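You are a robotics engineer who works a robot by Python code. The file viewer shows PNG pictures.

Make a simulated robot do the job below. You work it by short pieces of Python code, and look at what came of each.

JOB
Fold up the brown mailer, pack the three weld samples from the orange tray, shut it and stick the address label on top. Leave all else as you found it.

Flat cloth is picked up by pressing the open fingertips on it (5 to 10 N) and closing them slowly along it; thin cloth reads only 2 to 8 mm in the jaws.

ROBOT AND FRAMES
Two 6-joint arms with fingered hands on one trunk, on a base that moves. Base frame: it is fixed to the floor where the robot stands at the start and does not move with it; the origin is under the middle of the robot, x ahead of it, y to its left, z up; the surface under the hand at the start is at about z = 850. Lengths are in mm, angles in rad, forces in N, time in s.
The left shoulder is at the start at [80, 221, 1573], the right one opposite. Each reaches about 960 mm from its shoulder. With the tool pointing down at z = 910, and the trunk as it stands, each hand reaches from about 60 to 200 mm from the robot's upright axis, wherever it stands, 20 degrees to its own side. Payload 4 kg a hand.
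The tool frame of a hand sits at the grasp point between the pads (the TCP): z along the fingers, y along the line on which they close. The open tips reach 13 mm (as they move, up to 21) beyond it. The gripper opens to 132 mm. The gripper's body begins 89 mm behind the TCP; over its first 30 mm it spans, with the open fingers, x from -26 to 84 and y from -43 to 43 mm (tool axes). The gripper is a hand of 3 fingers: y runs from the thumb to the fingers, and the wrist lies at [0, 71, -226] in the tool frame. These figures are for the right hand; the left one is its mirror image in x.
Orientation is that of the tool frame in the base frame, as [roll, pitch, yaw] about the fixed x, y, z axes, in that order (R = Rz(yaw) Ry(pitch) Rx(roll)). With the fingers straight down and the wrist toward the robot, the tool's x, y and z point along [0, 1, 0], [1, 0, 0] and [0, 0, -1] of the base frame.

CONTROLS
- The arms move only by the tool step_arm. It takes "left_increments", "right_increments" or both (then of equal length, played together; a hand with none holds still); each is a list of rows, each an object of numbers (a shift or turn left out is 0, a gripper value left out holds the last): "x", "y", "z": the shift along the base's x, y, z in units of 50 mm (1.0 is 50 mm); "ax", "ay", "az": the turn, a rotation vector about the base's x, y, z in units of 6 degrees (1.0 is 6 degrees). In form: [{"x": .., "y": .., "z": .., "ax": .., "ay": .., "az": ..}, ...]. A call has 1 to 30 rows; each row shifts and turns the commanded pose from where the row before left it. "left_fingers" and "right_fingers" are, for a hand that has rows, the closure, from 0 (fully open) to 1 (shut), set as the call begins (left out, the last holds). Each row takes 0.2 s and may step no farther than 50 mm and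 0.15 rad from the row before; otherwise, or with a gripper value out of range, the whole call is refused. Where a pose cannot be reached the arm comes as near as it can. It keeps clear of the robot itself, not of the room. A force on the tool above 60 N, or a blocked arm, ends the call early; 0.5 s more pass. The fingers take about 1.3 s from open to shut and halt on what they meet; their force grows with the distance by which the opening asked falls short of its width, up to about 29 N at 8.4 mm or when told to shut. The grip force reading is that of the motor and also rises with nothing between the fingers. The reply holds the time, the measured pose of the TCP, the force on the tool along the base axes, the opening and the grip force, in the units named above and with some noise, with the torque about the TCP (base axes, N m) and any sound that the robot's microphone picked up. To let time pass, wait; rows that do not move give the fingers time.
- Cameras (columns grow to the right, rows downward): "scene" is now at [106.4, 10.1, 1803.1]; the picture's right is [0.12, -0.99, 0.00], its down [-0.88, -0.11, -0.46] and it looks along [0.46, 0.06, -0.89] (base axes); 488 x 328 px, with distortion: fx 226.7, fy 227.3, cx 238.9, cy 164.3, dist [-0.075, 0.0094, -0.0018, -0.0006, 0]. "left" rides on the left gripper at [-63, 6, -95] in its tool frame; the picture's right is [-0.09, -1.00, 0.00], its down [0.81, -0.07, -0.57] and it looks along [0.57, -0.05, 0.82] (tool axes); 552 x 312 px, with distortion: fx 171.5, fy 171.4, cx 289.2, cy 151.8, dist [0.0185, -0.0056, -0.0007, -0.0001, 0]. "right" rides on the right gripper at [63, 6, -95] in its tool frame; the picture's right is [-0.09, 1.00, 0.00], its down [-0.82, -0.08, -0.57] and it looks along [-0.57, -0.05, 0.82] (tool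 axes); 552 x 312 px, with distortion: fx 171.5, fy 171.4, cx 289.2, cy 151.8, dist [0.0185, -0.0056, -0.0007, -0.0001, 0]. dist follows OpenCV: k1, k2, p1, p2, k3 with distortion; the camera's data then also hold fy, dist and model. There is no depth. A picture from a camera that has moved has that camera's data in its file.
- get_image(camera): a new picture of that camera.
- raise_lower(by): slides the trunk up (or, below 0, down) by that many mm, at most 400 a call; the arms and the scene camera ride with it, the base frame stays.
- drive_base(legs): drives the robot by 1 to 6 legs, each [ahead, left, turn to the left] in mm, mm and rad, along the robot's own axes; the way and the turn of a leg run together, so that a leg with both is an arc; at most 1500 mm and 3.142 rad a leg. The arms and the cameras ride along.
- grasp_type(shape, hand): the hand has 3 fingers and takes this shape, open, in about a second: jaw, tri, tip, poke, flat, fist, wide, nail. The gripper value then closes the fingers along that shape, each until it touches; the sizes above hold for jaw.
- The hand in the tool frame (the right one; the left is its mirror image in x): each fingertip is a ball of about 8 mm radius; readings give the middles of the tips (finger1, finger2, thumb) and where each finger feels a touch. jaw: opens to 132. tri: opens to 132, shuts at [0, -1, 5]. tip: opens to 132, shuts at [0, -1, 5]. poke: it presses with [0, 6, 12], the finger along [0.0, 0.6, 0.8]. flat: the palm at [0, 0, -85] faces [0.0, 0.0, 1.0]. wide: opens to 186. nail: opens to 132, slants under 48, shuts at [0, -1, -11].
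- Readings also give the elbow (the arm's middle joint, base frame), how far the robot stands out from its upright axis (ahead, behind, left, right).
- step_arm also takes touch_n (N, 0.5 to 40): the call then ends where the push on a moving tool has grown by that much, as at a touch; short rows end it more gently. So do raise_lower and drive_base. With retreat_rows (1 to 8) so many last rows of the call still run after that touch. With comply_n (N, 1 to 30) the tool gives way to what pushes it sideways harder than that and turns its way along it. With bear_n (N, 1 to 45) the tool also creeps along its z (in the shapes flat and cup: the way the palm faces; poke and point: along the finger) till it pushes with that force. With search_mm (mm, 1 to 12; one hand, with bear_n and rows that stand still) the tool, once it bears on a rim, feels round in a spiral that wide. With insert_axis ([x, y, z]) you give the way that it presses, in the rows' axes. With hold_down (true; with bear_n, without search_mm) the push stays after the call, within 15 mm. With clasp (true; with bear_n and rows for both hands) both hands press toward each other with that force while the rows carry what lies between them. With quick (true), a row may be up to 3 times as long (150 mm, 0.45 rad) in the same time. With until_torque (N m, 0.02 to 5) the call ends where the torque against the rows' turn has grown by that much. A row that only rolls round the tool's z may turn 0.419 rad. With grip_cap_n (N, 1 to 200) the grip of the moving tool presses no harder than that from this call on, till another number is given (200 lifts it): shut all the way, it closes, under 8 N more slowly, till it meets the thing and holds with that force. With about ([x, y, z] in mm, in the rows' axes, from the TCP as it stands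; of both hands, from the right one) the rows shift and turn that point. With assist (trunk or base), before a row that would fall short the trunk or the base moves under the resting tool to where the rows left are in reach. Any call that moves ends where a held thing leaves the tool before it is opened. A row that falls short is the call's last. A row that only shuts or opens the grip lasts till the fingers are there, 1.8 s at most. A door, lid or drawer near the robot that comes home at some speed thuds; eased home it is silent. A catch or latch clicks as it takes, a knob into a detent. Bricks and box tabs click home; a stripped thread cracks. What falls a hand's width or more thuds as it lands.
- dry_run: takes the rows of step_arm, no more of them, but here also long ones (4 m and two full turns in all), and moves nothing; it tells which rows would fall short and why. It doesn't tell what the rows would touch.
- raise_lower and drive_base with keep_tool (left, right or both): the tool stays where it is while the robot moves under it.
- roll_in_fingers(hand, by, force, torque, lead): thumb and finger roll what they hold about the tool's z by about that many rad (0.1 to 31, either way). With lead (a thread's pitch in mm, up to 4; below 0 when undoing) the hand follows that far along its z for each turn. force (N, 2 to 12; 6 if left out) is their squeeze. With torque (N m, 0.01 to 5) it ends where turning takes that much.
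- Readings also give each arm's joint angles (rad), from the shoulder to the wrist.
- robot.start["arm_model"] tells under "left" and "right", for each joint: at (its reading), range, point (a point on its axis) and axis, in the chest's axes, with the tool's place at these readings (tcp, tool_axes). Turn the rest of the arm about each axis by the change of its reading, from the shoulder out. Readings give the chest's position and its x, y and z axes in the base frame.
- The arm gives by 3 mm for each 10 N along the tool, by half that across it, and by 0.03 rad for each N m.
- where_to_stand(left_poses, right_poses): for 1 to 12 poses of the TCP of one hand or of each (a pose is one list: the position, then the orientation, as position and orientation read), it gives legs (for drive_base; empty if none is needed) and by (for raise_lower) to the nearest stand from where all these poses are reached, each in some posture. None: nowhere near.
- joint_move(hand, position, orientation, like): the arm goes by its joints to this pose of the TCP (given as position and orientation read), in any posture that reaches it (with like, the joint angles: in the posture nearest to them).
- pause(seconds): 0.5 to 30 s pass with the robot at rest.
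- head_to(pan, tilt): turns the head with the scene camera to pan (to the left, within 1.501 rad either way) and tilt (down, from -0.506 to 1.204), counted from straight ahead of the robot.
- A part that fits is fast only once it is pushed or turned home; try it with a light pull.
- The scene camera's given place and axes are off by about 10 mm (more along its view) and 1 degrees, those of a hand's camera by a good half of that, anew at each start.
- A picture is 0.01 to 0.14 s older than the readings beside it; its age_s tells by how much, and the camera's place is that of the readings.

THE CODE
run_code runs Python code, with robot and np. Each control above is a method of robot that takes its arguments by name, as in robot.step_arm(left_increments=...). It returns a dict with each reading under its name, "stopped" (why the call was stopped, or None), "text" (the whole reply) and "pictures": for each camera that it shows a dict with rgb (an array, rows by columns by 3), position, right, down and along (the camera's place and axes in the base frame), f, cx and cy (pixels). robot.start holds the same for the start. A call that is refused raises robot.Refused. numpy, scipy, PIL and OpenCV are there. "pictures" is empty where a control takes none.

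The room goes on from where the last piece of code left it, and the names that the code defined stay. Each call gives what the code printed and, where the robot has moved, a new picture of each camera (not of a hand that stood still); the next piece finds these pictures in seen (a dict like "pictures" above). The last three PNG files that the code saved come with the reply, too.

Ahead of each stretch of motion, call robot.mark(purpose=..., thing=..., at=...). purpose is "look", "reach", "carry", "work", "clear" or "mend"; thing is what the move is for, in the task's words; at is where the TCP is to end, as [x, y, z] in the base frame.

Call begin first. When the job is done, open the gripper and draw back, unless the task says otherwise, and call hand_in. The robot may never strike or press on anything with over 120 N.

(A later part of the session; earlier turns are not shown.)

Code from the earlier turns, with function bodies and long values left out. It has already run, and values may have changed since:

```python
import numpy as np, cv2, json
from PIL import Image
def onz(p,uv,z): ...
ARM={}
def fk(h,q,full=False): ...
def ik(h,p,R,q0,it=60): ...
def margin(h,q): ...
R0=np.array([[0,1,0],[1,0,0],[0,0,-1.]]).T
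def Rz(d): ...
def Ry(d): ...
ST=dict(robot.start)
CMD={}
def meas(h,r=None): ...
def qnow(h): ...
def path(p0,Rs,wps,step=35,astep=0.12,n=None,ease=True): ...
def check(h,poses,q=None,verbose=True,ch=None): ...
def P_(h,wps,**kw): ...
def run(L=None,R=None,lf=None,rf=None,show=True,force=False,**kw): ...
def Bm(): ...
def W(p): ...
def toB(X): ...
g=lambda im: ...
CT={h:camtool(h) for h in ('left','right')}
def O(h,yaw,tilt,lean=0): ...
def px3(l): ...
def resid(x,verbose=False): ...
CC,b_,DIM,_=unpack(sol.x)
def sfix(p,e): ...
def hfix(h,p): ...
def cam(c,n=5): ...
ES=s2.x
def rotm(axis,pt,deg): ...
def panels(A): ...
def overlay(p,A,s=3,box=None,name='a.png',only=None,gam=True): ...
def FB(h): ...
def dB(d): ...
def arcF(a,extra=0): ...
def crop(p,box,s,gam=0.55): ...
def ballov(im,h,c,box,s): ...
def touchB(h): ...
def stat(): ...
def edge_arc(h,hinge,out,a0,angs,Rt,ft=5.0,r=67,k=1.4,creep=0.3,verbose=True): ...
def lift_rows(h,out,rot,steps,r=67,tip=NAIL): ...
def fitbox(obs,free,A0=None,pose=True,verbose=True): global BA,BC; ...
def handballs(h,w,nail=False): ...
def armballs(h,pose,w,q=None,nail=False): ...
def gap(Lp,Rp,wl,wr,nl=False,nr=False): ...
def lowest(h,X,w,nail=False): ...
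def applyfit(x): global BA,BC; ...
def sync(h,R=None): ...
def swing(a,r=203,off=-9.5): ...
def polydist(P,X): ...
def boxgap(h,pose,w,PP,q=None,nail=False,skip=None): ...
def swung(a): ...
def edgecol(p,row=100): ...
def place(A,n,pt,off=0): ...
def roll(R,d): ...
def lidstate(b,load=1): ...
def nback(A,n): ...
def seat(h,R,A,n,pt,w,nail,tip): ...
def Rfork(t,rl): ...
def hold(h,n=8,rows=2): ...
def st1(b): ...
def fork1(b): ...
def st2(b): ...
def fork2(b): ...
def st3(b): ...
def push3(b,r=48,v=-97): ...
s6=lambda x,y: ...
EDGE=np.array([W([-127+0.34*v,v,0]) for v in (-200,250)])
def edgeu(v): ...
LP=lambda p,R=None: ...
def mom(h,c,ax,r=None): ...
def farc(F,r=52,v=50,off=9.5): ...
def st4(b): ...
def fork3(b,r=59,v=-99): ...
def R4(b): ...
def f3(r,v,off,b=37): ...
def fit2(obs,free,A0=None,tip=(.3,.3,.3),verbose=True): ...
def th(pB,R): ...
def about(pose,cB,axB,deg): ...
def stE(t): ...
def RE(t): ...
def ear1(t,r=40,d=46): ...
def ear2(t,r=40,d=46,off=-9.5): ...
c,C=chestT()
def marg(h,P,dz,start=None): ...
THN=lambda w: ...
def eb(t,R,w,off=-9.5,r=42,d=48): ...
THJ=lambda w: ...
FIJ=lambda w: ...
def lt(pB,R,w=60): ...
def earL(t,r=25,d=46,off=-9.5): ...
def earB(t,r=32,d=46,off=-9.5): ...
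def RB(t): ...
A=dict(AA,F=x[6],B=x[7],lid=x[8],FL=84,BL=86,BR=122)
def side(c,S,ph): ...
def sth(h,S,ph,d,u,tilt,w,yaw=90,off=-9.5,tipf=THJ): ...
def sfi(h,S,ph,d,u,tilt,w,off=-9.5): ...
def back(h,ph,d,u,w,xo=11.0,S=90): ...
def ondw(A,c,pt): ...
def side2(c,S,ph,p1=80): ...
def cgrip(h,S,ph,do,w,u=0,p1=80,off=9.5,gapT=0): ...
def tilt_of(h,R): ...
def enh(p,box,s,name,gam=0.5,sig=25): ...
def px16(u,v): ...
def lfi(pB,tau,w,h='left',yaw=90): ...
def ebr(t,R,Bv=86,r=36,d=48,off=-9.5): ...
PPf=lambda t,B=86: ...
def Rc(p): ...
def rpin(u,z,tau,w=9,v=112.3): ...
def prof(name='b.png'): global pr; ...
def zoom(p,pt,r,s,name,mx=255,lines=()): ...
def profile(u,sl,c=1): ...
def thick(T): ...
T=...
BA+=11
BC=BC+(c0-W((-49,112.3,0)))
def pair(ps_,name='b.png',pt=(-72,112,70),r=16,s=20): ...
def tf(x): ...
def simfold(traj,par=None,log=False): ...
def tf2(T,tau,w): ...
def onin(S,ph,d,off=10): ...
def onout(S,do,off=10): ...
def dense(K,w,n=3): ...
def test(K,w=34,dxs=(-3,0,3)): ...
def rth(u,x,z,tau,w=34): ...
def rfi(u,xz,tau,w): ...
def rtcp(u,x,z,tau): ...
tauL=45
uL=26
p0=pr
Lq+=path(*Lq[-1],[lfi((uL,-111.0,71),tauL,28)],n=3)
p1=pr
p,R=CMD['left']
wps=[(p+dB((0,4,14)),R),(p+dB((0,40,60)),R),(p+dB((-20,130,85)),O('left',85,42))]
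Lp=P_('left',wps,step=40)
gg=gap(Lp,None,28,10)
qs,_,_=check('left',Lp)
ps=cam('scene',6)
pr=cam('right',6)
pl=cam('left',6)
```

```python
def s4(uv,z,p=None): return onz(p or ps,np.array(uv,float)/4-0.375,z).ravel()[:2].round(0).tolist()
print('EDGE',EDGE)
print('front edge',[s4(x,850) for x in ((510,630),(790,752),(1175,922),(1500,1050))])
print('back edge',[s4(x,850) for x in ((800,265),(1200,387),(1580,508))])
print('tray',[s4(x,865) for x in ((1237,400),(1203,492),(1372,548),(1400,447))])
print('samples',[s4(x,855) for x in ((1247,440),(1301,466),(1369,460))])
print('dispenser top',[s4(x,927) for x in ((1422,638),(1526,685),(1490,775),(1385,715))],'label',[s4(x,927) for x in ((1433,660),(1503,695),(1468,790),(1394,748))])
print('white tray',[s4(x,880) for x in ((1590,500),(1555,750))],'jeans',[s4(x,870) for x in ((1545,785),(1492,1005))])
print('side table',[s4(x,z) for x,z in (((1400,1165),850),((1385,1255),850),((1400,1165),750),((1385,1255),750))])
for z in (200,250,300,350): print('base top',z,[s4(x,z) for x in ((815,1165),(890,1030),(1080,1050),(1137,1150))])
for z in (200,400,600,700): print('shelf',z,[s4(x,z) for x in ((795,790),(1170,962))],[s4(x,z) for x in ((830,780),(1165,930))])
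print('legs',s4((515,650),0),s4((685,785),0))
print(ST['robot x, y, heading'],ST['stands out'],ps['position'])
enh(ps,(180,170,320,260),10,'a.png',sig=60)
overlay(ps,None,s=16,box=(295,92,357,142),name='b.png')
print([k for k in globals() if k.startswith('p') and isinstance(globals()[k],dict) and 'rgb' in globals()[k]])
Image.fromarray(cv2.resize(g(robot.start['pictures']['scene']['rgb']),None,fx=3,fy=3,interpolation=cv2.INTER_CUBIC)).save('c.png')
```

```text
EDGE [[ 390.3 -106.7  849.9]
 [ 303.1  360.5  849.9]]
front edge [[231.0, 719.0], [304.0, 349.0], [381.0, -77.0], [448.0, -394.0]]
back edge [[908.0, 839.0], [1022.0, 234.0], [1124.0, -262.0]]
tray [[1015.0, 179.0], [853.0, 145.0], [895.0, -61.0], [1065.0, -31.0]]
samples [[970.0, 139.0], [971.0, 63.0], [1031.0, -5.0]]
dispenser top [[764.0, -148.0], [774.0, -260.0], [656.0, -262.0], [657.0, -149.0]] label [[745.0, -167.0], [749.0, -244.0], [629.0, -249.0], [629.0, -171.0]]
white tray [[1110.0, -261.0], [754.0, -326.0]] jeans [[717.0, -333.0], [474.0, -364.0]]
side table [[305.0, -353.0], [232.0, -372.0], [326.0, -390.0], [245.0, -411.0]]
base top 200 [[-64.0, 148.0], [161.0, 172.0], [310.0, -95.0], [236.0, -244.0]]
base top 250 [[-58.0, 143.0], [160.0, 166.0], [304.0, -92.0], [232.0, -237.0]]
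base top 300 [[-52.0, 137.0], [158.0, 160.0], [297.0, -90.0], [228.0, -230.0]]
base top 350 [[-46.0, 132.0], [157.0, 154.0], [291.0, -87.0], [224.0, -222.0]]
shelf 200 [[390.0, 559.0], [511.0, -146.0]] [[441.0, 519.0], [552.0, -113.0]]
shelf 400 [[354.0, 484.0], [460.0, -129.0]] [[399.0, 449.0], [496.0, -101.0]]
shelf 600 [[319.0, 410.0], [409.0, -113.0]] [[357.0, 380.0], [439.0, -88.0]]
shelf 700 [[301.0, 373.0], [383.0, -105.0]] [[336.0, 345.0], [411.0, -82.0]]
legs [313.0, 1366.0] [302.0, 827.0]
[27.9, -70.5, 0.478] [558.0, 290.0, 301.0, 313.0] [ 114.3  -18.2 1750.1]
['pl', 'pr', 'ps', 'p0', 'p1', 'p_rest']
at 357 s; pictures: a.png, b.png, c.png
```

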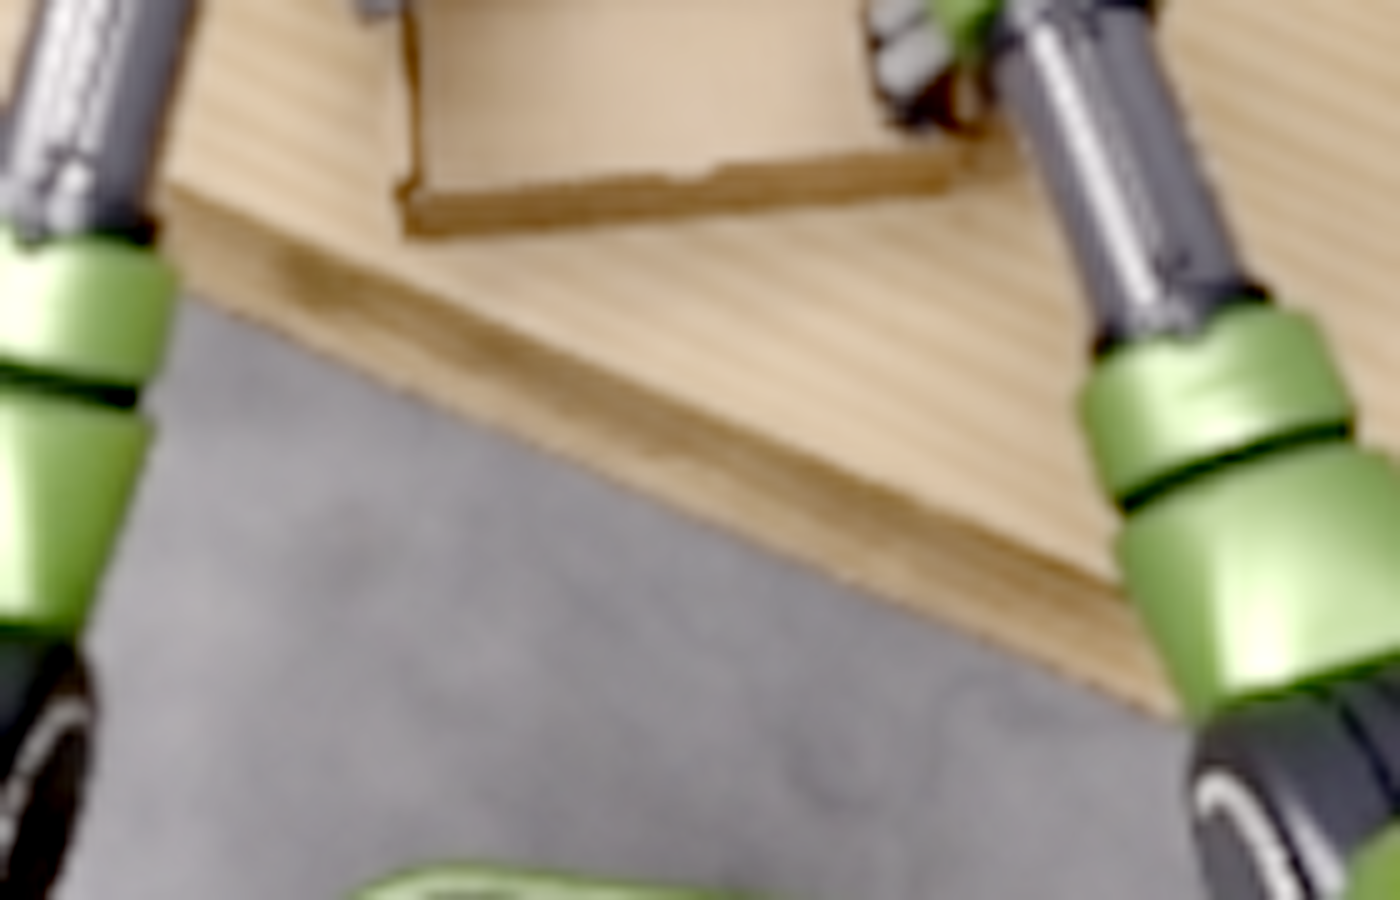

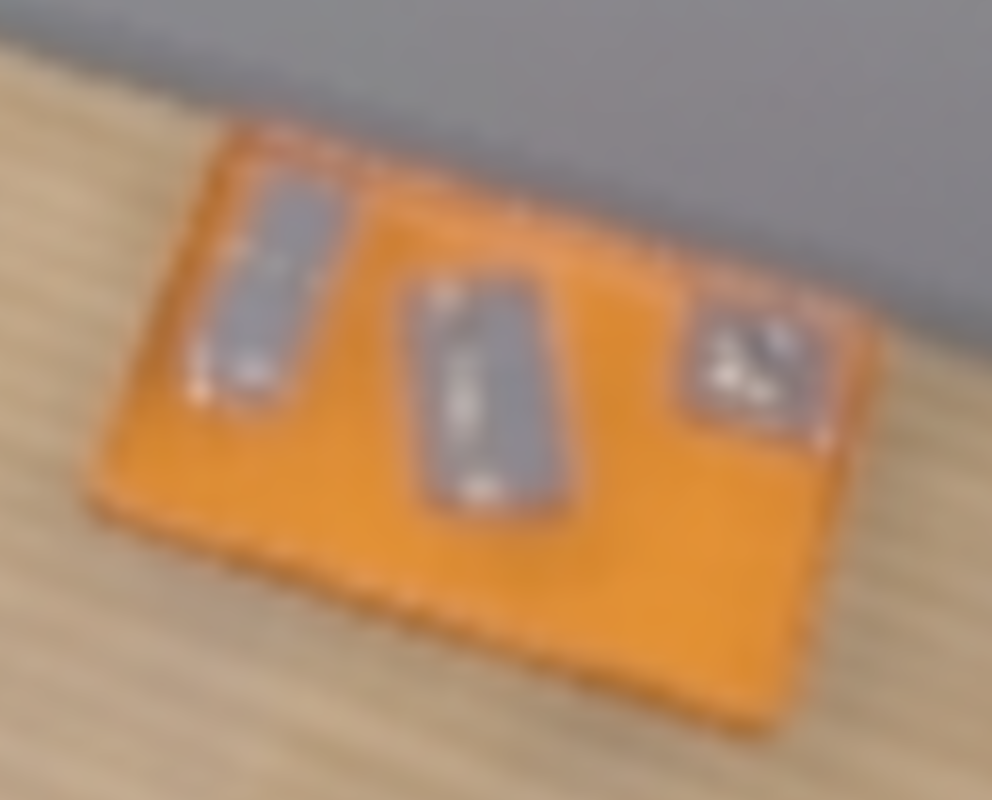

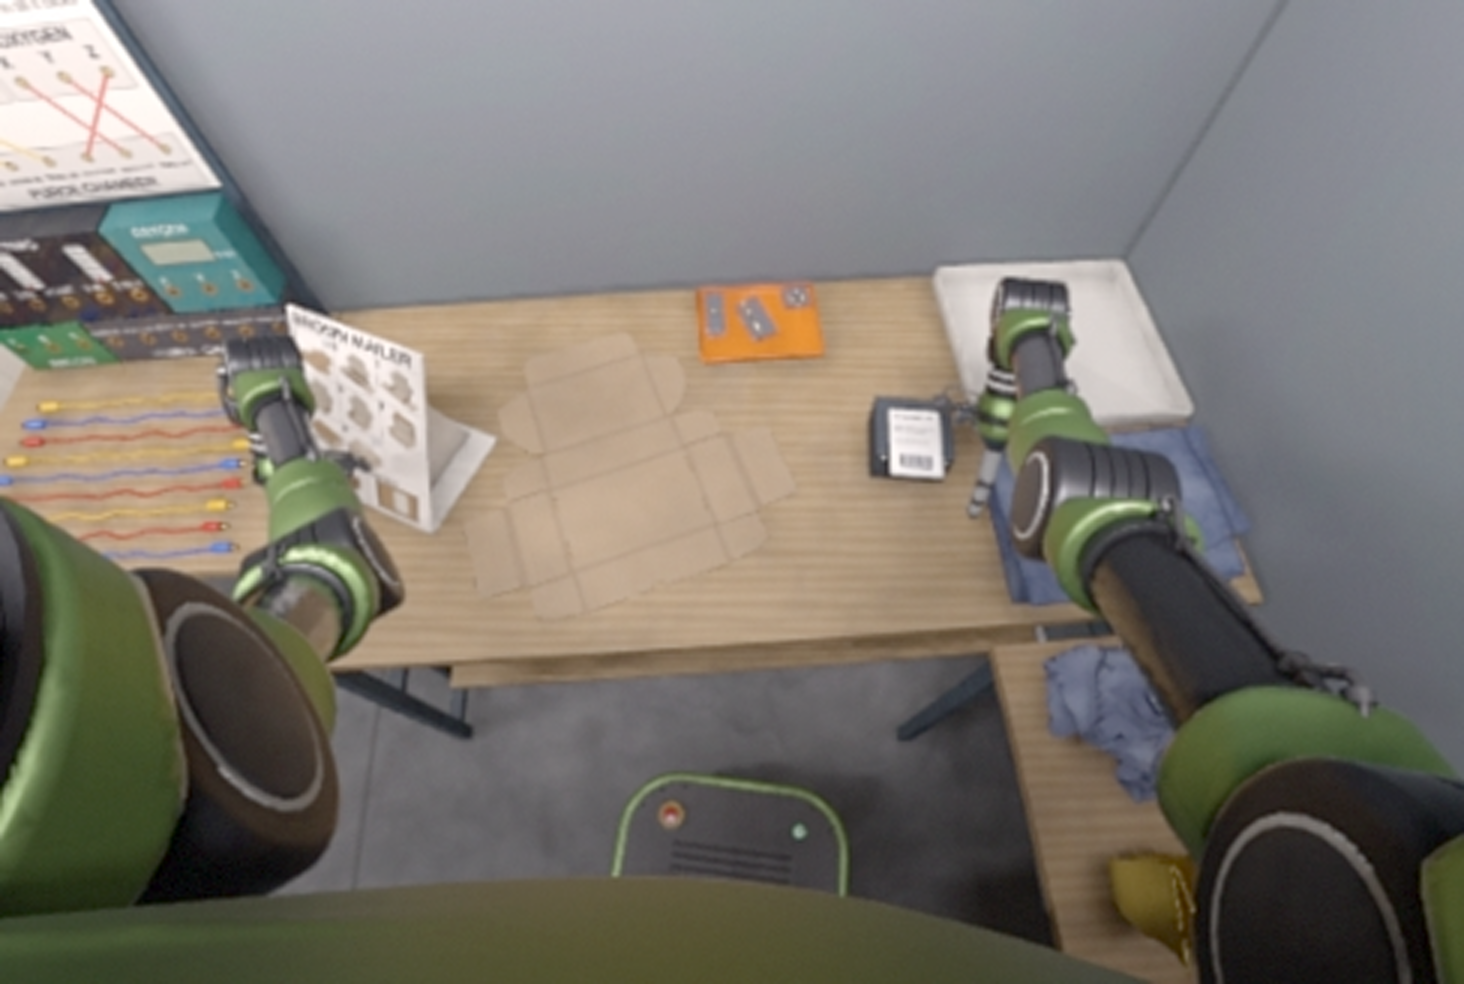

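```python
print({h:np.round(ARM[h]['rng'],2).tolist() for h in ARM})
_,_,pts,axs=fk('right',qnow('right'),True); print(pts.round(0), np.linalg.norm(pts[2]-pts[0]),np.linalg.norm(pts[4]-pts[2]))
TA=10.8; T0=np.array([381,-77,0.])
def TW(d,s,z=0): return T0+Rz(TA)@np.array([d,s,z])
def toT(p): return (np.array(p,float)-T0)@Rz(TA)
def down(ang,tilt=0,lean=0,h='right'):
    s=1 if h=='right' else -1
    return Rz(ang)@Ry(-tilt)@R0@Ry(s*lean)
def stand(d,s,hd,zc): p=TW(d,s); return (np.array([p[0],p[1],zc])+Rz(TA+hd)@np.array([3.5,0,0]),Rz(TA+hd))
SEED={'right':[qnow('right'),[0.08,0.78,0.55,-0.06,-2.02,-0.09],[0.5,0.9,0.3,0,-1.9,1.5],[0.5,0.9,0.3,0,-1.9,-1.5],[0.5,0.9,0.3,0,-1.9,-2.8]],'left':[qnow('left'),[0.7,0.55,0.94,-0.48,-2.0,-0.8],[0.5,0.9,0.3,0,-1.9,1.5],[0.5,0.9,0.3,0,-1.9,-1.5]]}
def reach(h,p,R,ch):
    c,C=ch; best=(None,-9)
    for q0 in SEED[h]:
        q,e=ik(h,C.T@(p-c),C.T@R,q0,it=50)
        if e<1.5:
            m=margin(h,q).min()
            if m>best[1]: best=(q,m)
    return best
print(qnow('right'), toT((28,-70,0)), toT(BC))
S_={'lap':((970,139,850+19),(100,280)),'butt':((971,63,850+19),(125,305)),'pipe':((1031,-5,850+30),(100,190))}
for hd in (0,20,35,50):
  for d in (-300,-250,-200,-150):
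    for zc in (1400,1300,1200):
        s=30-(80*np.sin(np.radians(hd))-221*np.cos(np.radians(hd)))
        ch=stand(d,s,hd,zc)
        print(hd,d,zc,round(s),{k:[round(reach('right',np.array(p),down(a),ch)[1],2) for a in an] for k,(p,an) in S_.items()})
```

```text
{'left': [[-1.87, 1.87], [-1.15, 2.16], [0.03, 2.57], [-2.86, 2.86], [-2.01, 2.01], [-3.0, 3.0]], 'right': [[-1.87, 1.87], [-1.15, 2.16], [0.03, 2.57], [-2.86, 2.86], [-2.01, 2.01], [-3.0, 3.0]]}
[[  75. -222.  104.]
 [  75. -222.    0.]
 [ 176. -183. -361.]
 [ 278. -144. -399.]
 [ 495.  -59. -399.]
 [ 502.  -91. -461.]] 477.14480320589854 344.097438069822
[-0.4  0.2  1.4 -0.5 -1.6 -1.4] [-345.4   73.     0. ] [143.5 259.8 849.9]
0 -300 1400 251 {'lap': [-9, -9], 'butt': [-9, -9], 'pipe': [-9, -9]}
0 -300 1300 251 {'lap': [-9, -9], 'butt': [-9, -9], 'pipe': [-9, -9]}
0 -300 1200 251 {'lap': [-9, -9], 'butt': [-9, -9], 'pipe': [-9, -9]}
0 -250 1400 251 {'lap': [-9, -9], 'butt': [-9, -9], 'pipe': [-9, -9]}
0 -250 1300 251 {'lap': [-9, -9], 'butt': [-9, -9], 'pipe': [-9, -9]}
0 -250 1200 251 {'lap': [-9, -9], 'butt': [-9, -9], 'pipe': [-9, -9]}
0 -200 1400 251 {'lap': [-9, -9], 'butt': [-9, -9], 'pipe': [-9, -9]}
0 -200 1300 251 {'lap': [-9, -9], 'butt': [-9, -9], 'pipe': [-9, -9]}
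0 -200 1200 251 {'lap': [-9, -9], 'butt': [np.float64(0.53), -9], 'pipe': [-9, -9]}
0 -150 1400 251 {'lap': [-9, -9], 'butt': [np.float64(0.32), -9], 'pipe': [-9, np.float64(0.04)]}
0 -150 1300 251 {'lap': [-9, np.float64(0.31)], 'butt': [np.float64(0.53), -9], 'pipe': [-9, -9]}
0 -150 1200 251 {'lap': [np.float64(0.21), np.float64(0.27)], 'butt': [np.float64(0.34), np.float64(0.06)], 'pipe': [-9, -9]}
20 -300 1400 210 {'lap': [-9, -9], 'butt': [-9, -9], 'pipe': [-9, -9]}
20 -300 1300 210 {'lap': [-9, -9], 'butt': [-9, -9], 'pipe': [-9, -9]}
20 -300 1200 210 {'lap': [-9, -9], 'butt': [-9, -9], 'pipe': [-9, -9]}
20 -250 1400 210 {'lap': [-9, -9], 'butt': [-9, -9], 'pipe': [-9, -9]}
20 -250 1300 210 {'lap': [-9, -9], 'butt': [np.float64(0.53), -9], 'pipe': [-9, np.float64(0.0)]}
20 -250 1200 210 {'lap': [-9, -9], 'butt': [np.float64(0.43), -9], 'pipe': [-9, -9]}
20 -200 1400 210 {'lap': [-9, -9], 'butt': [np.float64(0.66), -9], 'pipe': [-9, np.float64(0.01)]}
20 -200 1300 210 {'lap': [np.float64(0.33), np.float64(0.39)], 'butt': [np.float64(0.47), np.float64(0.18)], 'pipe': [-9, -9]}
20 -200 1200 210 {'lap': [np.float64(0.1), np.float64(0.2)], 'butt': [np.float64(0.29), -9], 'pipe': [np.float64(0.31), -9]}
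20 -150 1400 210 {'lap': [np.float64(0.38), np.float64(0.48)], 'butt': [np.float64(0.58), np.float64(0.22)], 'pipe': [np.float64(0.4), -9]}
20 -150 1300 210 {'lap': [np.float64(0.13), np.float64(0.25)], 'butt': [np.float64(0.36), -9], 'pipe': [np.float64(0.31), -9]}
20 -150 1200 210 {'lap': [-9, np.float64(0.08)], 'butt': [np.float64(0.18), -9], 'pipe': [np.float64(0.13), -9]}
35 -300 1400 165 {'lap': [-9, -9], 'butt': [-9, -9], 'pipe': [-9, -9]}
35 -300 1300 165 {'lap': [-9, -9], 'butt': [np.float64(0.36), -9], 'pipe': [-9, np.float64(0.02)]}
35 -300 1200 165 {'lap': [-9, -9], 'butt': [np.float64(0.46), -9], 'pipe': [-9, -9]}
35 -250 1400 165 {'lap': [-9, -9], 'butt': [np.float64(0.57), -9], 'pipe': [-9, np.float64(0.02)]}
35 -250 1300 165 {'lap': [-9, np.float64(0.43)], 'butt': [np.float64(0.49), -9], 'pipe': [-9, -9]}
35 -250 1200 165 {'lap': [np.float64(0.14), np.float64(0.23)], 'butt': [np.float64(0.31), -9], 'pipe': [np.float64(0.37), -9]}
35 -200 1400 165 {'lap': [np.float64(0.42), np.float64(0.5)], 'butt': [np.float64(0.59), np.float64(0.27)], 'pipe': [-9, -9]}
35 -200 1300 165 {'lap': [np.float64(0.15), np.float64(0.27)], 'butt': [np.float64(0.38), -9], 'pipe': [np.float64(0.33), -9]}
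35 -200 1200 165 {'lap': [-9, np.float64(0.1)], 'butt': [np.float64(0.2), -9], 'pipe': [np.float64(0.15), -9]}
35 -150 1400 165 {'lap': [np.float64(0.24), np.float64(0.38)], 'butt': [np.float64(0.51), np.float64(0.08)], 'pipe': [np.float64(0.42), np.float64(0.01)]}
35 -150 1300 165 {'lap': [np.float64(0.04), np.float64(0.18)], 'butt': [np.float64(0.3), -9], 'pipe': [np.float64(0.21), -9]}
35 -150 1200 165 {'lap': [-9, np.float64(0.01)], 'butt': [np.float64(0.11), -9], 'pipe': [np.float64(0.04), -9]}
50 -300 1400 111 {'lap': [-9, -9], 'butt': [-9, -9], 'pipe': [-9, -9]}
50 -300 1300 111 {'lap': [-9, -9], 'butt': [np.float64(0.55), -9], 'pipe': [-9, -9]}
50 -300 1200 111 {'lap': [np.float64(0.18), np.float64(0.31)], 'butt': [np.float64(0.36), -9], 'pipe': [-9, -9]}
50 -250 1400 111 {'lap': [-9, np.float64(0.42)], 'butt': [np.float64(0.64), -9], 'pipe': [-9, -9]}
50 -250 1300 111 {'lap': [np.float64(0.22), np.float64(0.32)], 'butt': [np.float64(0.42), np.float64(0.05)], 'pipe': [np.float64(0.42), -9]}
50 -250 1200 111 {'lap': [np.float64(0.03), np.float64(0.15)], 'butt': [np.float64(0.24), -9], 'pipe': [np.float64(0.22), -9]}
50 -200 1400 111 {'lap': [np.float64(0.3), np.float64(0.42)], 'butt': [np.float64(0.54), np.float64(0.13)], 'pipe': [np.float64(0.48), np.float64(0.01)]}
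50 -200 1300 111 {'lap': [np.float64(0.08), np.float64(0.21)], 'butt': [np.float64(0.33), -9], 'pipe': [np.float64(0.25), -9]}
50 -200 1200 111 {'lap': [-9, np.float64(0.04)], 'butt': [np.float64(0.15), -9], 'pipe': [np.float64(0.09), -9]}
50 -150 1400 111 {'lap': [np.float64(0.18), np.float64(0.34)], 'butt': [np.float64(0.47), np.float64(0.02)], 'pipe': [np.float64(0.36), np.float64(0.01)]}
50 -150 1300 111 {'lap': [-9, np.float64(0.14)], 'butt': [np.float64(0.26), -9], 'pipe': [np.float64(0.16), -9]}
50 -150 1200 111 {'lap': [-9, -9], 'butt': [np.float64(0.07), -9], 'pipe': [-9, -9]}
at 357 s; pictures: none, as the robot has not moved
```

```python
SEED['right']=[[0,0.3,1.3,0,-1.7,q6] for q6 in (-2.6,-1.4,0,1.4,2.6)]+[[0,0.9,0.3,0,-1.7,q6] for q6 in (-2.6,-1.4,1.4)]
for zc in (1570,1500,1430,1380,1330):
    ch=(np.array([0,0,zc]),np.eye(3))
    for yaw in (90,120,160):
        print(zc,yaw,' '.join('%d:%s'%(r_,('%.2f'%m if m>0 else ' -- ')) for r_ in range(200,801,50) for m in [reach('right',np.array([75+r_,-222,869.]),down(yaw),ch)[1]]))
```

```text
1570 90 200:0.40 250:0.42 300:0.43 350:0.45 400:0.48 450:0.53 500:0.62 550: --  600: --  650: --  700: --  750: --  800: -- 
1570 120 200:0.66 250:0.76 300:0.77 350:0.79 400:0.81 450:0.84 500:0.90 550:0.62 600: --  650: --  700: --  750: --  800: -- 
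1570 160 200:0.56 250:0.60 300:0.53 350:0.49 400:0.47 450:0.47 500:0.48 550:0.52 600:0.44 650: --  700: --  750: --  800: -- 
1500 90 200:0.25 250:0.26 300:0.27 350:0.29 400:0.32 450:0.36 500:0.41 550:0.51 600: --  650: --  700: --  750: --  800: -- 
1500 120 200:0.53 250:0.60 300:0.62 350:0.63 400:0.64 450:0.67 500:0.72 550:0.78 600:0.69 650: --  700: --  750: --  800: -- 
1500 160 200:0.48 250:0.49 300:0.43 350:0.40 400:0.38 450:0.37 500:0.37 550:0.39 600:0.42 650:0.51 700: --  750: --  800: -- 
1430 90 200:0.09 250:0.10 300:0.11 350:0.13 400:0.16 450:0.20 500:0.25 550:0.32 600:0.43 650: --  700: --  750: --  800: -- 
1430 120 200:0.32 250:0.40 300:0.46 350:0.47 400:0.48 450:0.51 500:0.55 550:0.61 600:0.69 650:0.63 700: --  750: --  800: -- 
1430 160 200:0.26 250:0.33 300:0.36 350:0.33 400:0.31 450:0.30 500:0.30 550:0.31 600:0.33 650:0.36 700:0.38 750: --  800: -- 
1380 90 200: --  250: --  300:0.00 350:0.02 400:0.05 450:0.09 500:0.14 550:0.21 600:0.31 650:0.47 700: --  750: --  800: -- 
1380 120 200:0.18 250:0.26 300:0.34 350:0.35 400:0.37 450:0.40 500:0.44 550:0.49 600:0.57 650:0.68 700: --  750: --  800: -- 
1380 160 200:0.12 250:0.19 300:0.29 350:0.28 400:0.26 450:0.26 500:0.26 550:0.27 600:0.28 650:0.31 700:0.36 750: --  800: -- 
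1330 90 200: --  250: --  300: --  350: --  400: --  450: --  500:0.05 550:0.11 600:0.20 650:0.33 700: --  750: --  800: -- 
1330 120 200:0.05 250:0.14 300:0.21 350:0.23 400:0.25 450:0.28 500:0.33 550:0.39 600:0.46 650:0.56 700:0.56 750: --  800: -- 
1330 160 200: --  250:0.07 300:0.17 350:0.23 400:0.22 450:0.22 500:0.22 550:0.23 600:0.25 650:0.27 700:0.31 750: --  800: --
at 357 s; pictures: none, as the robot has not moved
```

```python
print(ST['clock'], ST['robot x, y, heading'], BC, BA)
stat()
def ext(hd): a=np.radians(hd); return 160*abs(np.cos(a))+110*abs(np.sin(a))+130
out=[]
for hd in (35,45,55,65,75):
  for d in (-300,-270,-240,-210):
    for s0 in (-20,40):
      for zc in (1400,1350,1300):
        s=s0-(80*np.sin(np.radians(hd))-221*np.cos(np.radians(hd)))
        ch=stand(d,s,hd,zc)
        m=[]
        for k,(p,an) in {'lap':((970,139,869),(100,280)),'butt':((971,63,869),(125,)),'pipe':((1031,-5,880),(100,145,190))}.items():
            m.append(max(reach('right',np.array(p)+Rz(TA)@[15,0,0],down(a),ch)[1] for a in an))
        if min(m)>0.08: out.append((hd,d,round(s),zc,np.round(m,2).tolist(),'under',round(ext(hd)+d)))
for o in out: print(o)
```

```text
356.5 [27.9, -70.5, 0.478] [473.3 205.  849.9] 39.249411186186116
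left tips [[-5.1, 21.5, 151.4], [19.0, 24.7, 150.7], [2.8, 56.9, 122.8]] F_B [0.  0.4 0. ] touch None
right tips [[-52.4, -98.3, 27.3], [-27.7, -97.3, 28.5], [-40.4, -120.1, 25.4]] F_B [ 0.6 -0.2 -0.1] touch [[-51.1, -102.8, 28.8], [-27.3, -103.0, 27.9], [-40.3, -113.1, 26.1]]
(35, -240, 115, 1300, [0.46, 0.48, 0.73], 'under', 84)
(35, -240, 175, 1300, [0.45, 0.51, 0.67], 'under', 84)
(35, -210, 115, 1400, [0.18, 0.63, 0.65], 'under', 114)
(35, -210, 115, 1350, [0.51, 0.5, 0.77], 'under', 114)
(35, -210, 115, 1300, [0.39, 0.4, 0.69], 'under', 114)
(35, -210, 175, 1400, [0.31, 0.66, 0.64], 'under', 114)
(35, -210, 175, 1350, [0.44, 0.54, 0.68], 'under', 114)
(35, -210, 175, 1300, [0.33, 0.44, 0.62], 'under', 114)
(45, -270, 80, 1300, [0.21, 0.51, 0.63], 'under', 51)
(45, -270, 140, 1300, [0.27, 0.54, 0.62], 'under', 51)
(45, -240, 80, 1350, [0.53, 0.53, 0.77], 'under', 81)
(45, -240, 80, 1300, [0.42, 0.42, 0.71], 'under', 81)
(45, -240, 140, 1350, [0.48, 0.56, 0.7], 'under', 81)
(45, -240, 140, 1300, [0.35, 0.46, 0.63], 'under', 81)
(45, -210, 80, 1400, [0.58, 0.57, 0.82], 'under', 111)
(45, -210, 80, 1350, [0.44, 0.45, 0.73], 'under', 111)
(45, -210, 80, 1300, [0.34, 0.35, 0.63], 'under', 111)
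(45, -210, 140, 1400, [0.51, 0.61, 0.73], 'under', 111)
(45, -210, 140, 1350, [0.38, 0.5, 0.65], 'under', 111)
(45, -210, 140, 1300, [0.27, 0.39, 0.58], 'under', 111)
(55, -270, 41, 1300, [0.49, 0.46, 0.74], 'under', 42)
(55, -270, 101, 1300, [0.42, 0.5, 0.66], 'under', 42)
(55, -240, 41, 1400, [0.4, 0.61, 0.7], 'under', 72)
(55, -240, 41, 1350, [0.49, 0.49, 0.76], 'under', 72)
(55, -240, 41, 1300, [0.38, 0.38, 0.67], 'under', 72)
(55, -240, 101, 1400, [0.44, 0.65, 0.69], 'under', 72)
(55, -240, 101, 1350, [0.42, 0.53, 0.67], 'under', 72)
(55, -240, 101, 1300, [0.31, 0.43, 0.61], 'under', 72)
(55, -210, 41, 1400, [0.53, 0.53, 0.79], 'under', 102)
(55, -210, 41, 1350, [0.41, 0.42, 0.71], 'under', 102)
(55, -210, 41, 1300, [0.3, 0.32, 0.6], 'under', 102)
(55, -210, 101, 1400, [0.46, 0.58, 0.7], 'under', 102)
(55, -210, 101, 1350, [0.34, 0.47, 0.63], 'under', 102)
(55, -210, 101, 1300, [0.24, 0.37, 0.57], 'under', 102)
(65, -270, 1, 1350, [0.37, 0.55, 0.69], 'under', 27)
(65, -270, 1, 1300, [0.45, 0.44, 0.73], 'under', 27)
(65, -270, 61, 1350, [0.42, 0.59, 0.67], 'under', 27)
(65, -270, 61, 1300, [0.38, 0.48, 0.65], 'under', 27)
(65, -240, 1, 1400, [0.53, 0.59, 0.77], 'under', 57)
(65, -240, 1, 1350, [0.47, 0.47, 0.75], 'under', 57)
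(65, -240, 1, 1300, [0.36, 0.37, 0.65], 'under', 57)
(65, -240, 61, 1400, [0.54, 0.63, 0.67], 'under', 57)
(65, -240, 61, 1350, [0.4, 0.51, 0.66], 'under', 57)
(65, -240, 61, 1300, [0.29, 0.41, 0.6], 'under', 57)
(65, -210, 1, 1400, [0.51, 0.52, 0.77], 'under', 87)
(65, -210, 1, 1350, [0.39, 0.41, 0.7], 'under', 87)
(65, -210, 1, 1300, [0.29, 0.31, 0.59], 'under', 87)
(65, -210, 61, 1400, [0.44, 0.57, 0.67], 'under', 87)
(65, -210, 61, 1350, [0.32, 0.46, 0.62], 'under', 87)
(65, -210, 61, 1300, [0.22, 0.36, 0.56], 'under', 87)
(75, -270, -40, 1350, [0.39, 0.55, 0.59], 'under', 8)
(75, -270, -40, 1300, [0.45, 0.44, 0.59], 'under', 8)
(75, -270, 20, 1350, [0.43, 0.59, 0.5], 'under', 8)
(75, -270, 20, 1300, [0.38, 0.48, 0.5], 'under', 8)
(75, -240, -40, 1400, [0.54, 0.59, 0.59], 'under', 38)
(75, -240, -40, 1350, [0.47, 0.47, 0.59], 'under', 38)
(75, -240, -40, 1300, [0.35, 0.37, 0.59], 'under', 38)
(75, -240, 20, 1400, [0.54, 0.63, 0.5], 'under', 38)
(75, -240, 20, 1350, [0.4, 0.51, 0.5], 'under', 38)
(75, -240, 20, 1300, [0.29, 0.41, 0.5], 'under', 38)
(75, -210, -40, 1400, [0.51, 0.52, 0.59], 'under', 68)
(75, -210, -40, 1350, [0.39, 0.41, 0.59], 'under', 68)
(75, -210, -40, 1300, [0.29, 0.31, 0.58], 'under', 68)
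(75, -210, 20, 1400, [0.44, 0.57, 0.53], 'under', 68)
(75, -210, 20, 1350, [0.32, 0.46, 0.49], 'under', 68)
(75, -210, 20, 1300, [0.22, 0.36, 0.49], 'under', 68)
at 357 s; pictures: none, as the robot has not moved
```

```python
p_st=sfix(dict(robot.start['pictures']['scene']),ES)
f3=lambda uv,z: toT(onz(p_st,px3(uv),z).ravel()).round(0).tolist()
print('side leg foot',f3((902,738),0),'leg top',f3((990,668),700),'left leg foot',f3((468,735),0))
print('side table edge',[(z,f3((992,648),z),f3((1058,948),z)) for z in (700,760,850)])
print('base outline',[(z,[ (onz(p_st,px3(x),z).ravel()[:2]).round(0).tolist() for x in ((612,875),(672,776),(790,790),(847,890))]) for z in (150,250,350)])
ch=stand(-250,100,55,1345)
for k,(p,an) in {'lap':((970,139,869),(100,)),'butt':((971,63,869),(125,)),'pipe':((1031,-5,880),(100,145,170))}.items():
    print(k,[[round(float(reach('right',np.array(p)+Rz(TA)@[dd,0,dz],down(a),ch)[1]),2) for dd,dz in ((0,0),(20,0),(0,70))] for a in an])
def armballs2(h,pose,w,q,ch,nail=False):
    p,R=pose; H=handballs(h,w,nail); X=np.c_[p+H[:,:3]@R.T,H[:,3]]; c,C=ch
    _,_,pts,axs=fk(h,q,True); wr=c+C@pts[4]; el=c+C@pts[2]; sh=c+C@pts[1]; a=C@axs[4]
    E=[np.r_[wr+a*k,44] for k in(-18,18)]+[np.r_[wr+(el-wr)*t,r] for t,r in((.15,45),(.3,35),(.45,35),(.6,40),(.8,55),(1,68))]+[np.r_[el+(sh-el)*t,60] for t in (.25,.5,.75,1)]
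    return np.vstack([X,E])
def bgap2(X,PP): 
    Y=toB(X[:,:3]); o={n:int((polydist(P,Y)-X[:,3]).min()) for n,P in PP.items() if n!='base'}; k=min(o,key=o.get); return k,o[k]
PP=panels(A)
for (u,v,z) in ((22,-35,22),(-28,-35,22),(0,58,30),(0,0,110),(-10,-200,110)):
    for a in (190,219):
        q,m=reach('right',W((u,v,z)),down(a),ch)
        if q is None: print(u,v,z,a,'no'); continue
        X=armballs2('right',(W((u,v,z)),down(a)),45,q,ch,True)
        print(u,v,z,a,round(m,2),q.round(2),bgap2(X,PP),'elbow',toT(X[-5,:3]).round(0))
```

```text
side leg foot [-35.0, -323.0, 0.0] leg top [-23.0, -309.0, 700.0] left leg foot [37.0, 790.0, 0.0]
side table edge [(700, [9.0, -320.0, 700.0], [-426.0, -319.0, 700.0]), (760, [-5.0, -295.0, 760.0], [-417.0, -295.0, 760.0]), (850, [-27.0, -258.0, 850.0], [-403.0, -257.0, 850.0])]
base outline [(150, [[12.0, 251.0], [233.0, 154.0], [237.0, -117.0], [48.0, -257.0]]), (250, [[17.0, 236.0], [225.0, 145.0], [229.0, -109.0], [51.0, -241.0]]), (350, [[23.0, 222.0], [217.0, 136.0], [221.0, -101.0], [54.0, -225.0]])]
lap [[0.31, 0.18, 0.15]]
butt [[0.51, 0.55, 0.37]]
pipe [[0.39, -9.0, 0.34], [0.66, 0.7, 0.57], [0.15, 0.17, 0.11]]
22 -35 22 190 0.21 [-0.  -0.3  2.4 -0.6 -1.6 -2.3] ('lid', -10) elbow [-67. -30. 977.]
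22 -35 22 219 0.16 [ 0.1 -0.4  2.4 -0.2 -1.4 -2.8] ('B', -9) elbow [-90. -44. 983.]
-28 -35 22 190 0.12 [-0.2 -0.5  2.4 -0.6 -1.6 -2.2] ('F', -10) elbow [-79. -77. 990.]
-28 -35 22 219 0.08 [-0.  -0.5  2.5 -0.3 -1.3 -2.7] ('F', -11) elbow [-110.  -93. 1002.]
0 58 30 190 0.18 [-0.4 -0.2  2.3 -0.7 -1.8 -2.1] ('SL1', 1) elbow [-31.   5. 970.]
0 58 30 219 0.22 [-0.3 -0.3  2.4 -0.5 -1.5 -2.5] ('lid', 0) elbow [-43. -26. 974.]
0 0 110 190 0.04 [-0.2 -0.2  2.5 -0.7 -1.9 -2.4] ('lid', 22) elbow [-33.  15. 969.]
0 0 110 219 no
-10 -200 110 190 no
-10 -200 110 219 no
at 357 s; pictures: none, as the robot has not moved
```

```python
SEED['right']=[[0,0.3,1.3,0,-1.7,q6] for q6 in (-2.4,-1.0,1.0)]+[[-0.5,0.9,0.3,0,-1.7,-1.4]]
SEED['left']=[[0,0.3,1.3,0,-1.7,q6] for q6 in (-2.4,-1.0,1.0)]+[[-0.5,0.9,0.3,0,-1.7,-1.4]]
BC0,BA0=BC.copy(),BA
def evalcfg(bd,bs,ba,d,s,hd,zc,zc2=1520,hd2=None,d2=None,s2=None):
    global BC,BA
    BC=TW(bd,bs,849.9); BA=TA+ba
    ch=stand(d,s,hd,zc); mm=lambda h,p,R,c: round(float(reach(h,p,R,c)[1]),2)
    picks=[mm('right',np.array(p)+Rz(TA)@[10,0,0],down(a),ch) for p,a in (((970,139,869),100),((971,63,869),125),((1031,-5,880),140))]
    pl_=[[mm('right',W((-5,v,z)),down(BA+90+dg),ch) for v,z in ((-40,22),(-30,105),(40,105))] for dg in (0,20)]
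    tr=[mm('right',W((0,-230,105)),down(BA+100),ch)]
    ch2=stand(d if d2 is None else d2,s if s2 is None else s2,hd if hd2 is None else hd2,zc2)
    pad={h:[mm(h,W((u,sg*v,z)),O(h,90,28,-45),ch2) for u,v,z in ((100,190,145),(45,125,145),(-30,125,95))] for h,sg in (('left',1),('right',-1))}
    tuck={h:[mm(h,W((-70,0,z)),O(h,15,45),ch2) for z in (160,75)] for h in ('left','right')}
    card=toB(np.array([[472,517,850],[660,468,850]]))[:,:2].round(0).tolist()
    BC,BA=BC0.copy(),BA0
    print((bd,bs,ba,d,s,hd,zc),'pick',picks,'place',pl_,tr,'\n    pad',pad,'tuck',tuck,'card',card)
for cfg in ((330,260,45,-230,90,55,1400),(300,250,40,-230,90,55,1400),(300,250,40,-220,110,45,1400),(330,240,35,-220,110,45,1400),(330,240,35,-200,120,40,1410),(280,260,45,-215,90,50,1420)):
    evalcfg(*cfg)
```

```text
(330, 260, 45, -230, 90, 55, 1400) pick [0.37, 0.6, 0.79] place [[0.26, 0.07, -9.0], [0.47, 0.26, 0.16]] [0.43] 
    pad {'left': [0.64, 0.54, 0.54], 'right': [0.95, 0.74, 0.74]} tuck {'left': [0.38, 0.65], 'right': [0.21, 0.46]} card [[125.0, 308.0], [190.0, 125.0]]
(300, 250, 40, -230, 90, 55, 1400) pick [0.37, 0.6, 0.79] place [[0.18, -9.0, -9.0], [0.39, 0.18, 0.07]] [0.37] 
    pad {'left': [0.68, 0.57, 0.58], 'right': [0.84, 0.62, 0.63]} tuck {'left': [0.31, 0.57], 'right': [0.25, 0.5]} card [[127.0, 306.0], [208.0, 130.0]]
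(300, 250, 40, -220, 110, 45, 1400) pick [-9.0, 0.6, 0.76] place [[0.17, -9.0, -9.0], [0.38, 0.17, 0.07]] [0.36] 
    pad {'left': [0.6, 0.48, 0.49], 'right': [0.86, 0.64, 0.64]} tuck {'left': [0.26, 0.51], 'right': [0.24, 0.49]} card [[127.0, 306.0], [208.0, 130.0]]
(330, 240, 35, -220, 110, 45, 1400) pick [-9.0, 0.6, 0.76] place [[0.16, -9.0, -9.0], [0.37, 0.17, 0.07]] [0.35] 
    pad {'left': [0.68, 0.57, 0.58], 'right': [0.89, 0.67, 0.66]} tuck {'left': [0.3, 0.55], 'right': [0.23, 0.48]} card [[81.0, 342.0], [177.0, 173.0]]
(330, 240, 35, -200, 120, 40, 1410) pick [-9.0, 0.59, 0.81] place [[0.16, -9.0, -9.0], [0.37, 0.17, 0.07]] [0.36] 
    pad {'left': [0.63, 0.51, 0.53], 'right': [0.86, 0.64, 0.64]} tuck {'left': [0.25, 0.5], 'right': [0.23, 0.48]} card [[81.0, 342.0], [177.0, 173.0]]
(280, 260, 45, -215, 90, 50, 1420) pick [-9.0, 0.62, 0.79] place [[0.21, 0.01, -9.0], [0.43, 0.21, 0.1]] [0.41] 
    pad {'left': [0.57, 0.46, 0.46], 'right': [0.82, 0.6, 0.62]} tuck {'left': [0.25, 0.5], 'right': [0.26, 0.51]} card [[161.0, 273.0], [226.0, 90.0]]
at 357 s; pictures: none, as the robot has not moved
```

```python
evalcfg(310,235,48,-230,90,55,1400)
obs=[(pr,'SR',(-75,-115.5),(830,283)),(pr,'F',(-141,-112.5),(912,378)),(pr,'F',(-141,-11),(1485,240)),(pr,'SR',(75,-183.5),(925,822)),(pl,'B',(74,-107.5),(820,330))]
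BC=BC+dB([0,4.0,0]); BA+=1.3
def relpose(pose,bc,ba): return ((pose[0]-BC)@Rz(BA)@Rz(ba).T+bc,Rz(ba-BA)@pose[1])
bcN,baN=TW(310,235,849.9),TA+48
Rend=relpose(CMD['right'],bcN,baN)
Rp=P_('right',[Rend],step=28); check('right',Rp)
hd0=np.degrees(ST['robot x, y, heading'][2]); ax0=np.r_[ST['robot x, y, heading'][:2],0]
Lpark=(ax0+Rz(hd0)@[360,250,1110],down(hd0-100,25,0,'left'))
Lp=P_('left',[Lpark],n=len(Rp)); check('left',Lp); print(gap(Lp,Rp,28,10), toT(Lpark[0]))
ch=stand(-230,90,55,1400)
print(toT(ch[0]+Rz(TA+55)@[356,250,1110-1518]))
```

```text
(310, 235, 48, -230, 90, 55, 1400) pick [0.37, 0.6, 0.79] place [[0.3, 0.09, -9.0], [0.51, 0.28, 0.18]] [0.45] 
    pad {'left': [0.54, 0.45, 0.45], 'right': [0.93, 0.7, 0.72]} tuck {'left': [0.36, 0.62], 'right': [0.22, 0.47]} card [[173.0, 303.0], [229.0, 117.0]]
right n 8 min margin 0.34 bad [(7, np.float64(19.1))] q [-0.14, 0.78, 0.43, -0.49, -1.08, -1.75]
left n 8 min margin 0.00 bad [(2, np.float64(3.8)), (3, np.float64(18.0)), (4, np.float64(30.6)), (5, np.float64(41.4)), (6, np.float64(50.5)), (7, np.float64(58.0))] q [0.21, -0.05, 2.37, -0.3, -2.01, -2.15]
[97, 130, 169, 213, 260, 296, 318, 339] [ -72.   414.9 1110. ]
[-228.6  527.9  992. ]
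at 357 s; pictures: none, as the robot has not moved
```

```python
bcN,baN=TW(292,240,849.9),TA+48
Rend=relpose(CMD['right'],bcN,baN)
Rp=P_('right',[Rend],step=26); check('right',Rp)
for z,yw,tl in ((1010,-80,42),(1010,-95,42),(1010,-70,55),(990,-85,45)):
    Lpark=(ax0+Rz(hd0)@[420,230,z],down(hd0+yw,tl,0,'left'))
    Lp=P_('left',[Lpark],n=len(Rp)); check('left',Lp); print(gap(Lp,Rp,28,10), toT(Lpark[0]).round(0), toT(ch[0]+Rz(TA+55)@[416,230,z-1518]).round(0))
evalcfg(292,240,48,-230,90,55,1400)
```

```text
right n 8 min margin 0.03 bad [(7, np.float64(4.2))] q [-0.16, 0.95, 0.06, -0.58, -0.91, -1.59]
left n 8 min margin 0.08 bad [] q [0.32, -0.08, 2.0, 0.04, -1.93, -1.7]
[97, 129, 162, 197, 234, 272, 311, 350] [  -9.  413. 1010.] [-178.  566.  892.]
left n 8 min margin 0.07 bad [] q [0.3, -0.01, 1.93, 0.03, -1.93, -1.95]
[97, 129, 161, 196, 233, 272, 311, 350] [  -9.  413. 1010.] [-178.  566.  892.]
left n 8 min margin 0.15 bad [] q [0.46, -0.13, 1.97, 0.27, -1.86, -1.61]
[98, 131, 165, 199, 236, 274, 314, 352] [  -9.  413. 1010.] [-178.  566.  892.]
left n 8 min margin 0.14 bad [] q [0.34, -0.06, 1.91, 0.09, -1.87, -1.81]
[98, 132, 165, 200, 238, 277, 316, 355] [ -9. 413. 990.] [-178.  566.  872.]
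(292, 240, 48, -230, 90, 55, 1400) pick [0.37, 0.6, 0.79] place [[0.27, 0.07, -9.0], [0.48, 0.26, 0.15]] [0.43] 
    pad {'left': [0.53, 0.43, 0.43], 'right': [0.89, 0.66, 0.68]} tuck {'left': [0.32, 0.58], 'right': [0.24, 0.48]} card [[181.0, 286.0], [237.0, 100.0]]
at 357 s; pictures: none, as the robot has not moved
```

```python
evalcfg(268,245,50,-230,90,55,1400)
bcN,baN=TW(268,245,849.9),TA+50
Rend=relpose(CMD['right'],bcN,baN)
Rp=P_('right',[Rend],step=22); _,bad,mg=check('right',Rp); assert not bad and mg>0.2
Lpark=(ax0+Rz(hd0)@[420,230,1010],down(hd0-72,52,0,'left'))
Lp=P_('left',[Lpark],n=len(Rp)); _,bad,_=check('left',Lp); gg=gap(Lp,Rp,28,10); assert not bad and min(gg)>30
robot.mark(purpose='carry',thing="the folded mailer, further onto the table",at=Rp[-1][0].round().tolist())
r=run(L=Lp,R=Rp,rf=1.0,grip_cap_n=20)
BC,BA=bcN,baN; stat()
pr=cam('right',6); overlay(pr,A,s=3,name='a.png'); ps=cam('scene',6); overlay(ps,A,s=5,box=(130,50,400,250),name='b.png')
```

```text
(268, 245, 50, -230, 90, 55, 1400) pick [0.37, 0.6, 0.79] place [[0.26, 0.05, -9.0], [0.47, 0.25, 0.13]] [0.42] 
    pad {'left': [0.5, 0.39, 0.39], 'right': [0.84, 0.61, 0.65]} tuck {'left': [0.29, 0.54], 'right': [0.24, 0.49]} card [[203.0, 258.0], [252.0, 70.0]]
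right n 8 min margin 0.42 bad [] q [-0.2, 0.72, 0.52, -0.51, -1.1, -1.75]
left n 8 min margin 0.13 bad [] q [0.43, -0.12, 1.98, 0.22, -1.88, -1.62]
t=359.4 stop=None
 l p=[293.6, 331.3, 1005.6] F=[-0.1, 0.1, -0.9] T=[0.0, -0.01, 0.02] w=28.3 g=0.0
 r p=[676.4, 126.0, 879.0] F=[-0.3, 0.7, 0.6] T=[-0.01, -0.04, -0.04] w=9.4 g=20.4
  right_touch: [[10.8, 7.0, 2.6], [-12.5, 8.9, 4.0], [0.2, -2.0, 3.1]]
  left joints allow a turn about the tool's z of: [1.222, -0.175]
  right joints allow a turn about the tool's z of: [0.175, -0.873]
   left off [-1.4  4.4 -4.4] rot [0.4 0.6 0.2]
   right off [-1.2  1.1 -0.4] rot [0.2 0.3 0.1]
left tips [[-62.8, 309.3, 169.5], [-39.1, 303.7, 168.4], [-44.5, 334.5, 135.3]] F_B [ 0.   0.1 -0.9] touch None
right tips [[-49.9, -99.0, 27.9], [-26.4, -96.3, 27.5], [-39.1, -117.9, 25.6]] F_B [0.5 0.6 0.6] touch [[-49.4, -103.6, 28.1], [-26.2, -101.4, 27.1], [-38.8, -112.3, 25.6]]
Traceback (most recent call last):
  File "code240", line 10, in <module>
    pr=cam('right',6); overlay(pr,A,s=3,name='a.png'); ps=cam('scene',6); overlay(ps,A,s=5,box=(130,50,400,250),name='b.png')
  File "code19", line 15, in cam
    p=avg(c,n); return sfix(p,ES) if c=='scene' else hfix(c,p)
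                                                     ~~~~^^^^^
  File "code19", line 12, in hfix
    t,R=relpose(h,p); c=camat(h,t,R,CC[h]); return dict(p,**{k:c[k] for k in('position','right','down','along')})
        ~~~~~~~^^^^^
TypeError: relpose() missing 1 required positional argument: 'ba'
at 359 s; pictures: scene, right, left
```

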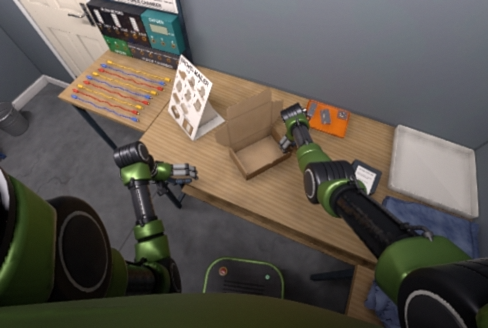

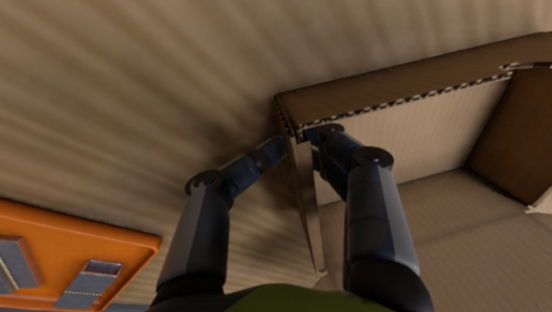

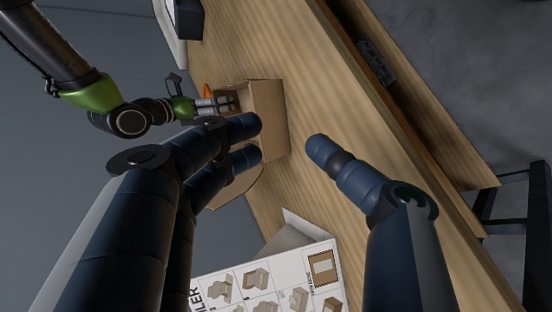

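```python
import linecache
def relpose(h,p):
    c=CT[h]; R=Rc(p).T@Rc(c); return np.array(p['position'])-R@c['position'],R
print(type(CT),type(CC),type(ES),type(C),type(T))
pr=cam('right',6); overlay(pr,A,s=3,name='a.png'); pl=cam('left',6); overlay(pl,A,s=3,name='c.png'); ps=cam('scene',6); overlay(ps,A,s=5,box=(130,50,400,250),name='b.png')
```

```text
<class 'dict'> <class 'dict'> <class 'numpy.ndarray'> <class 'numpy.ndarray'> <class 'numpy.ndarray'>
at 359 s; pictures: a.png, c.png, b.png
```

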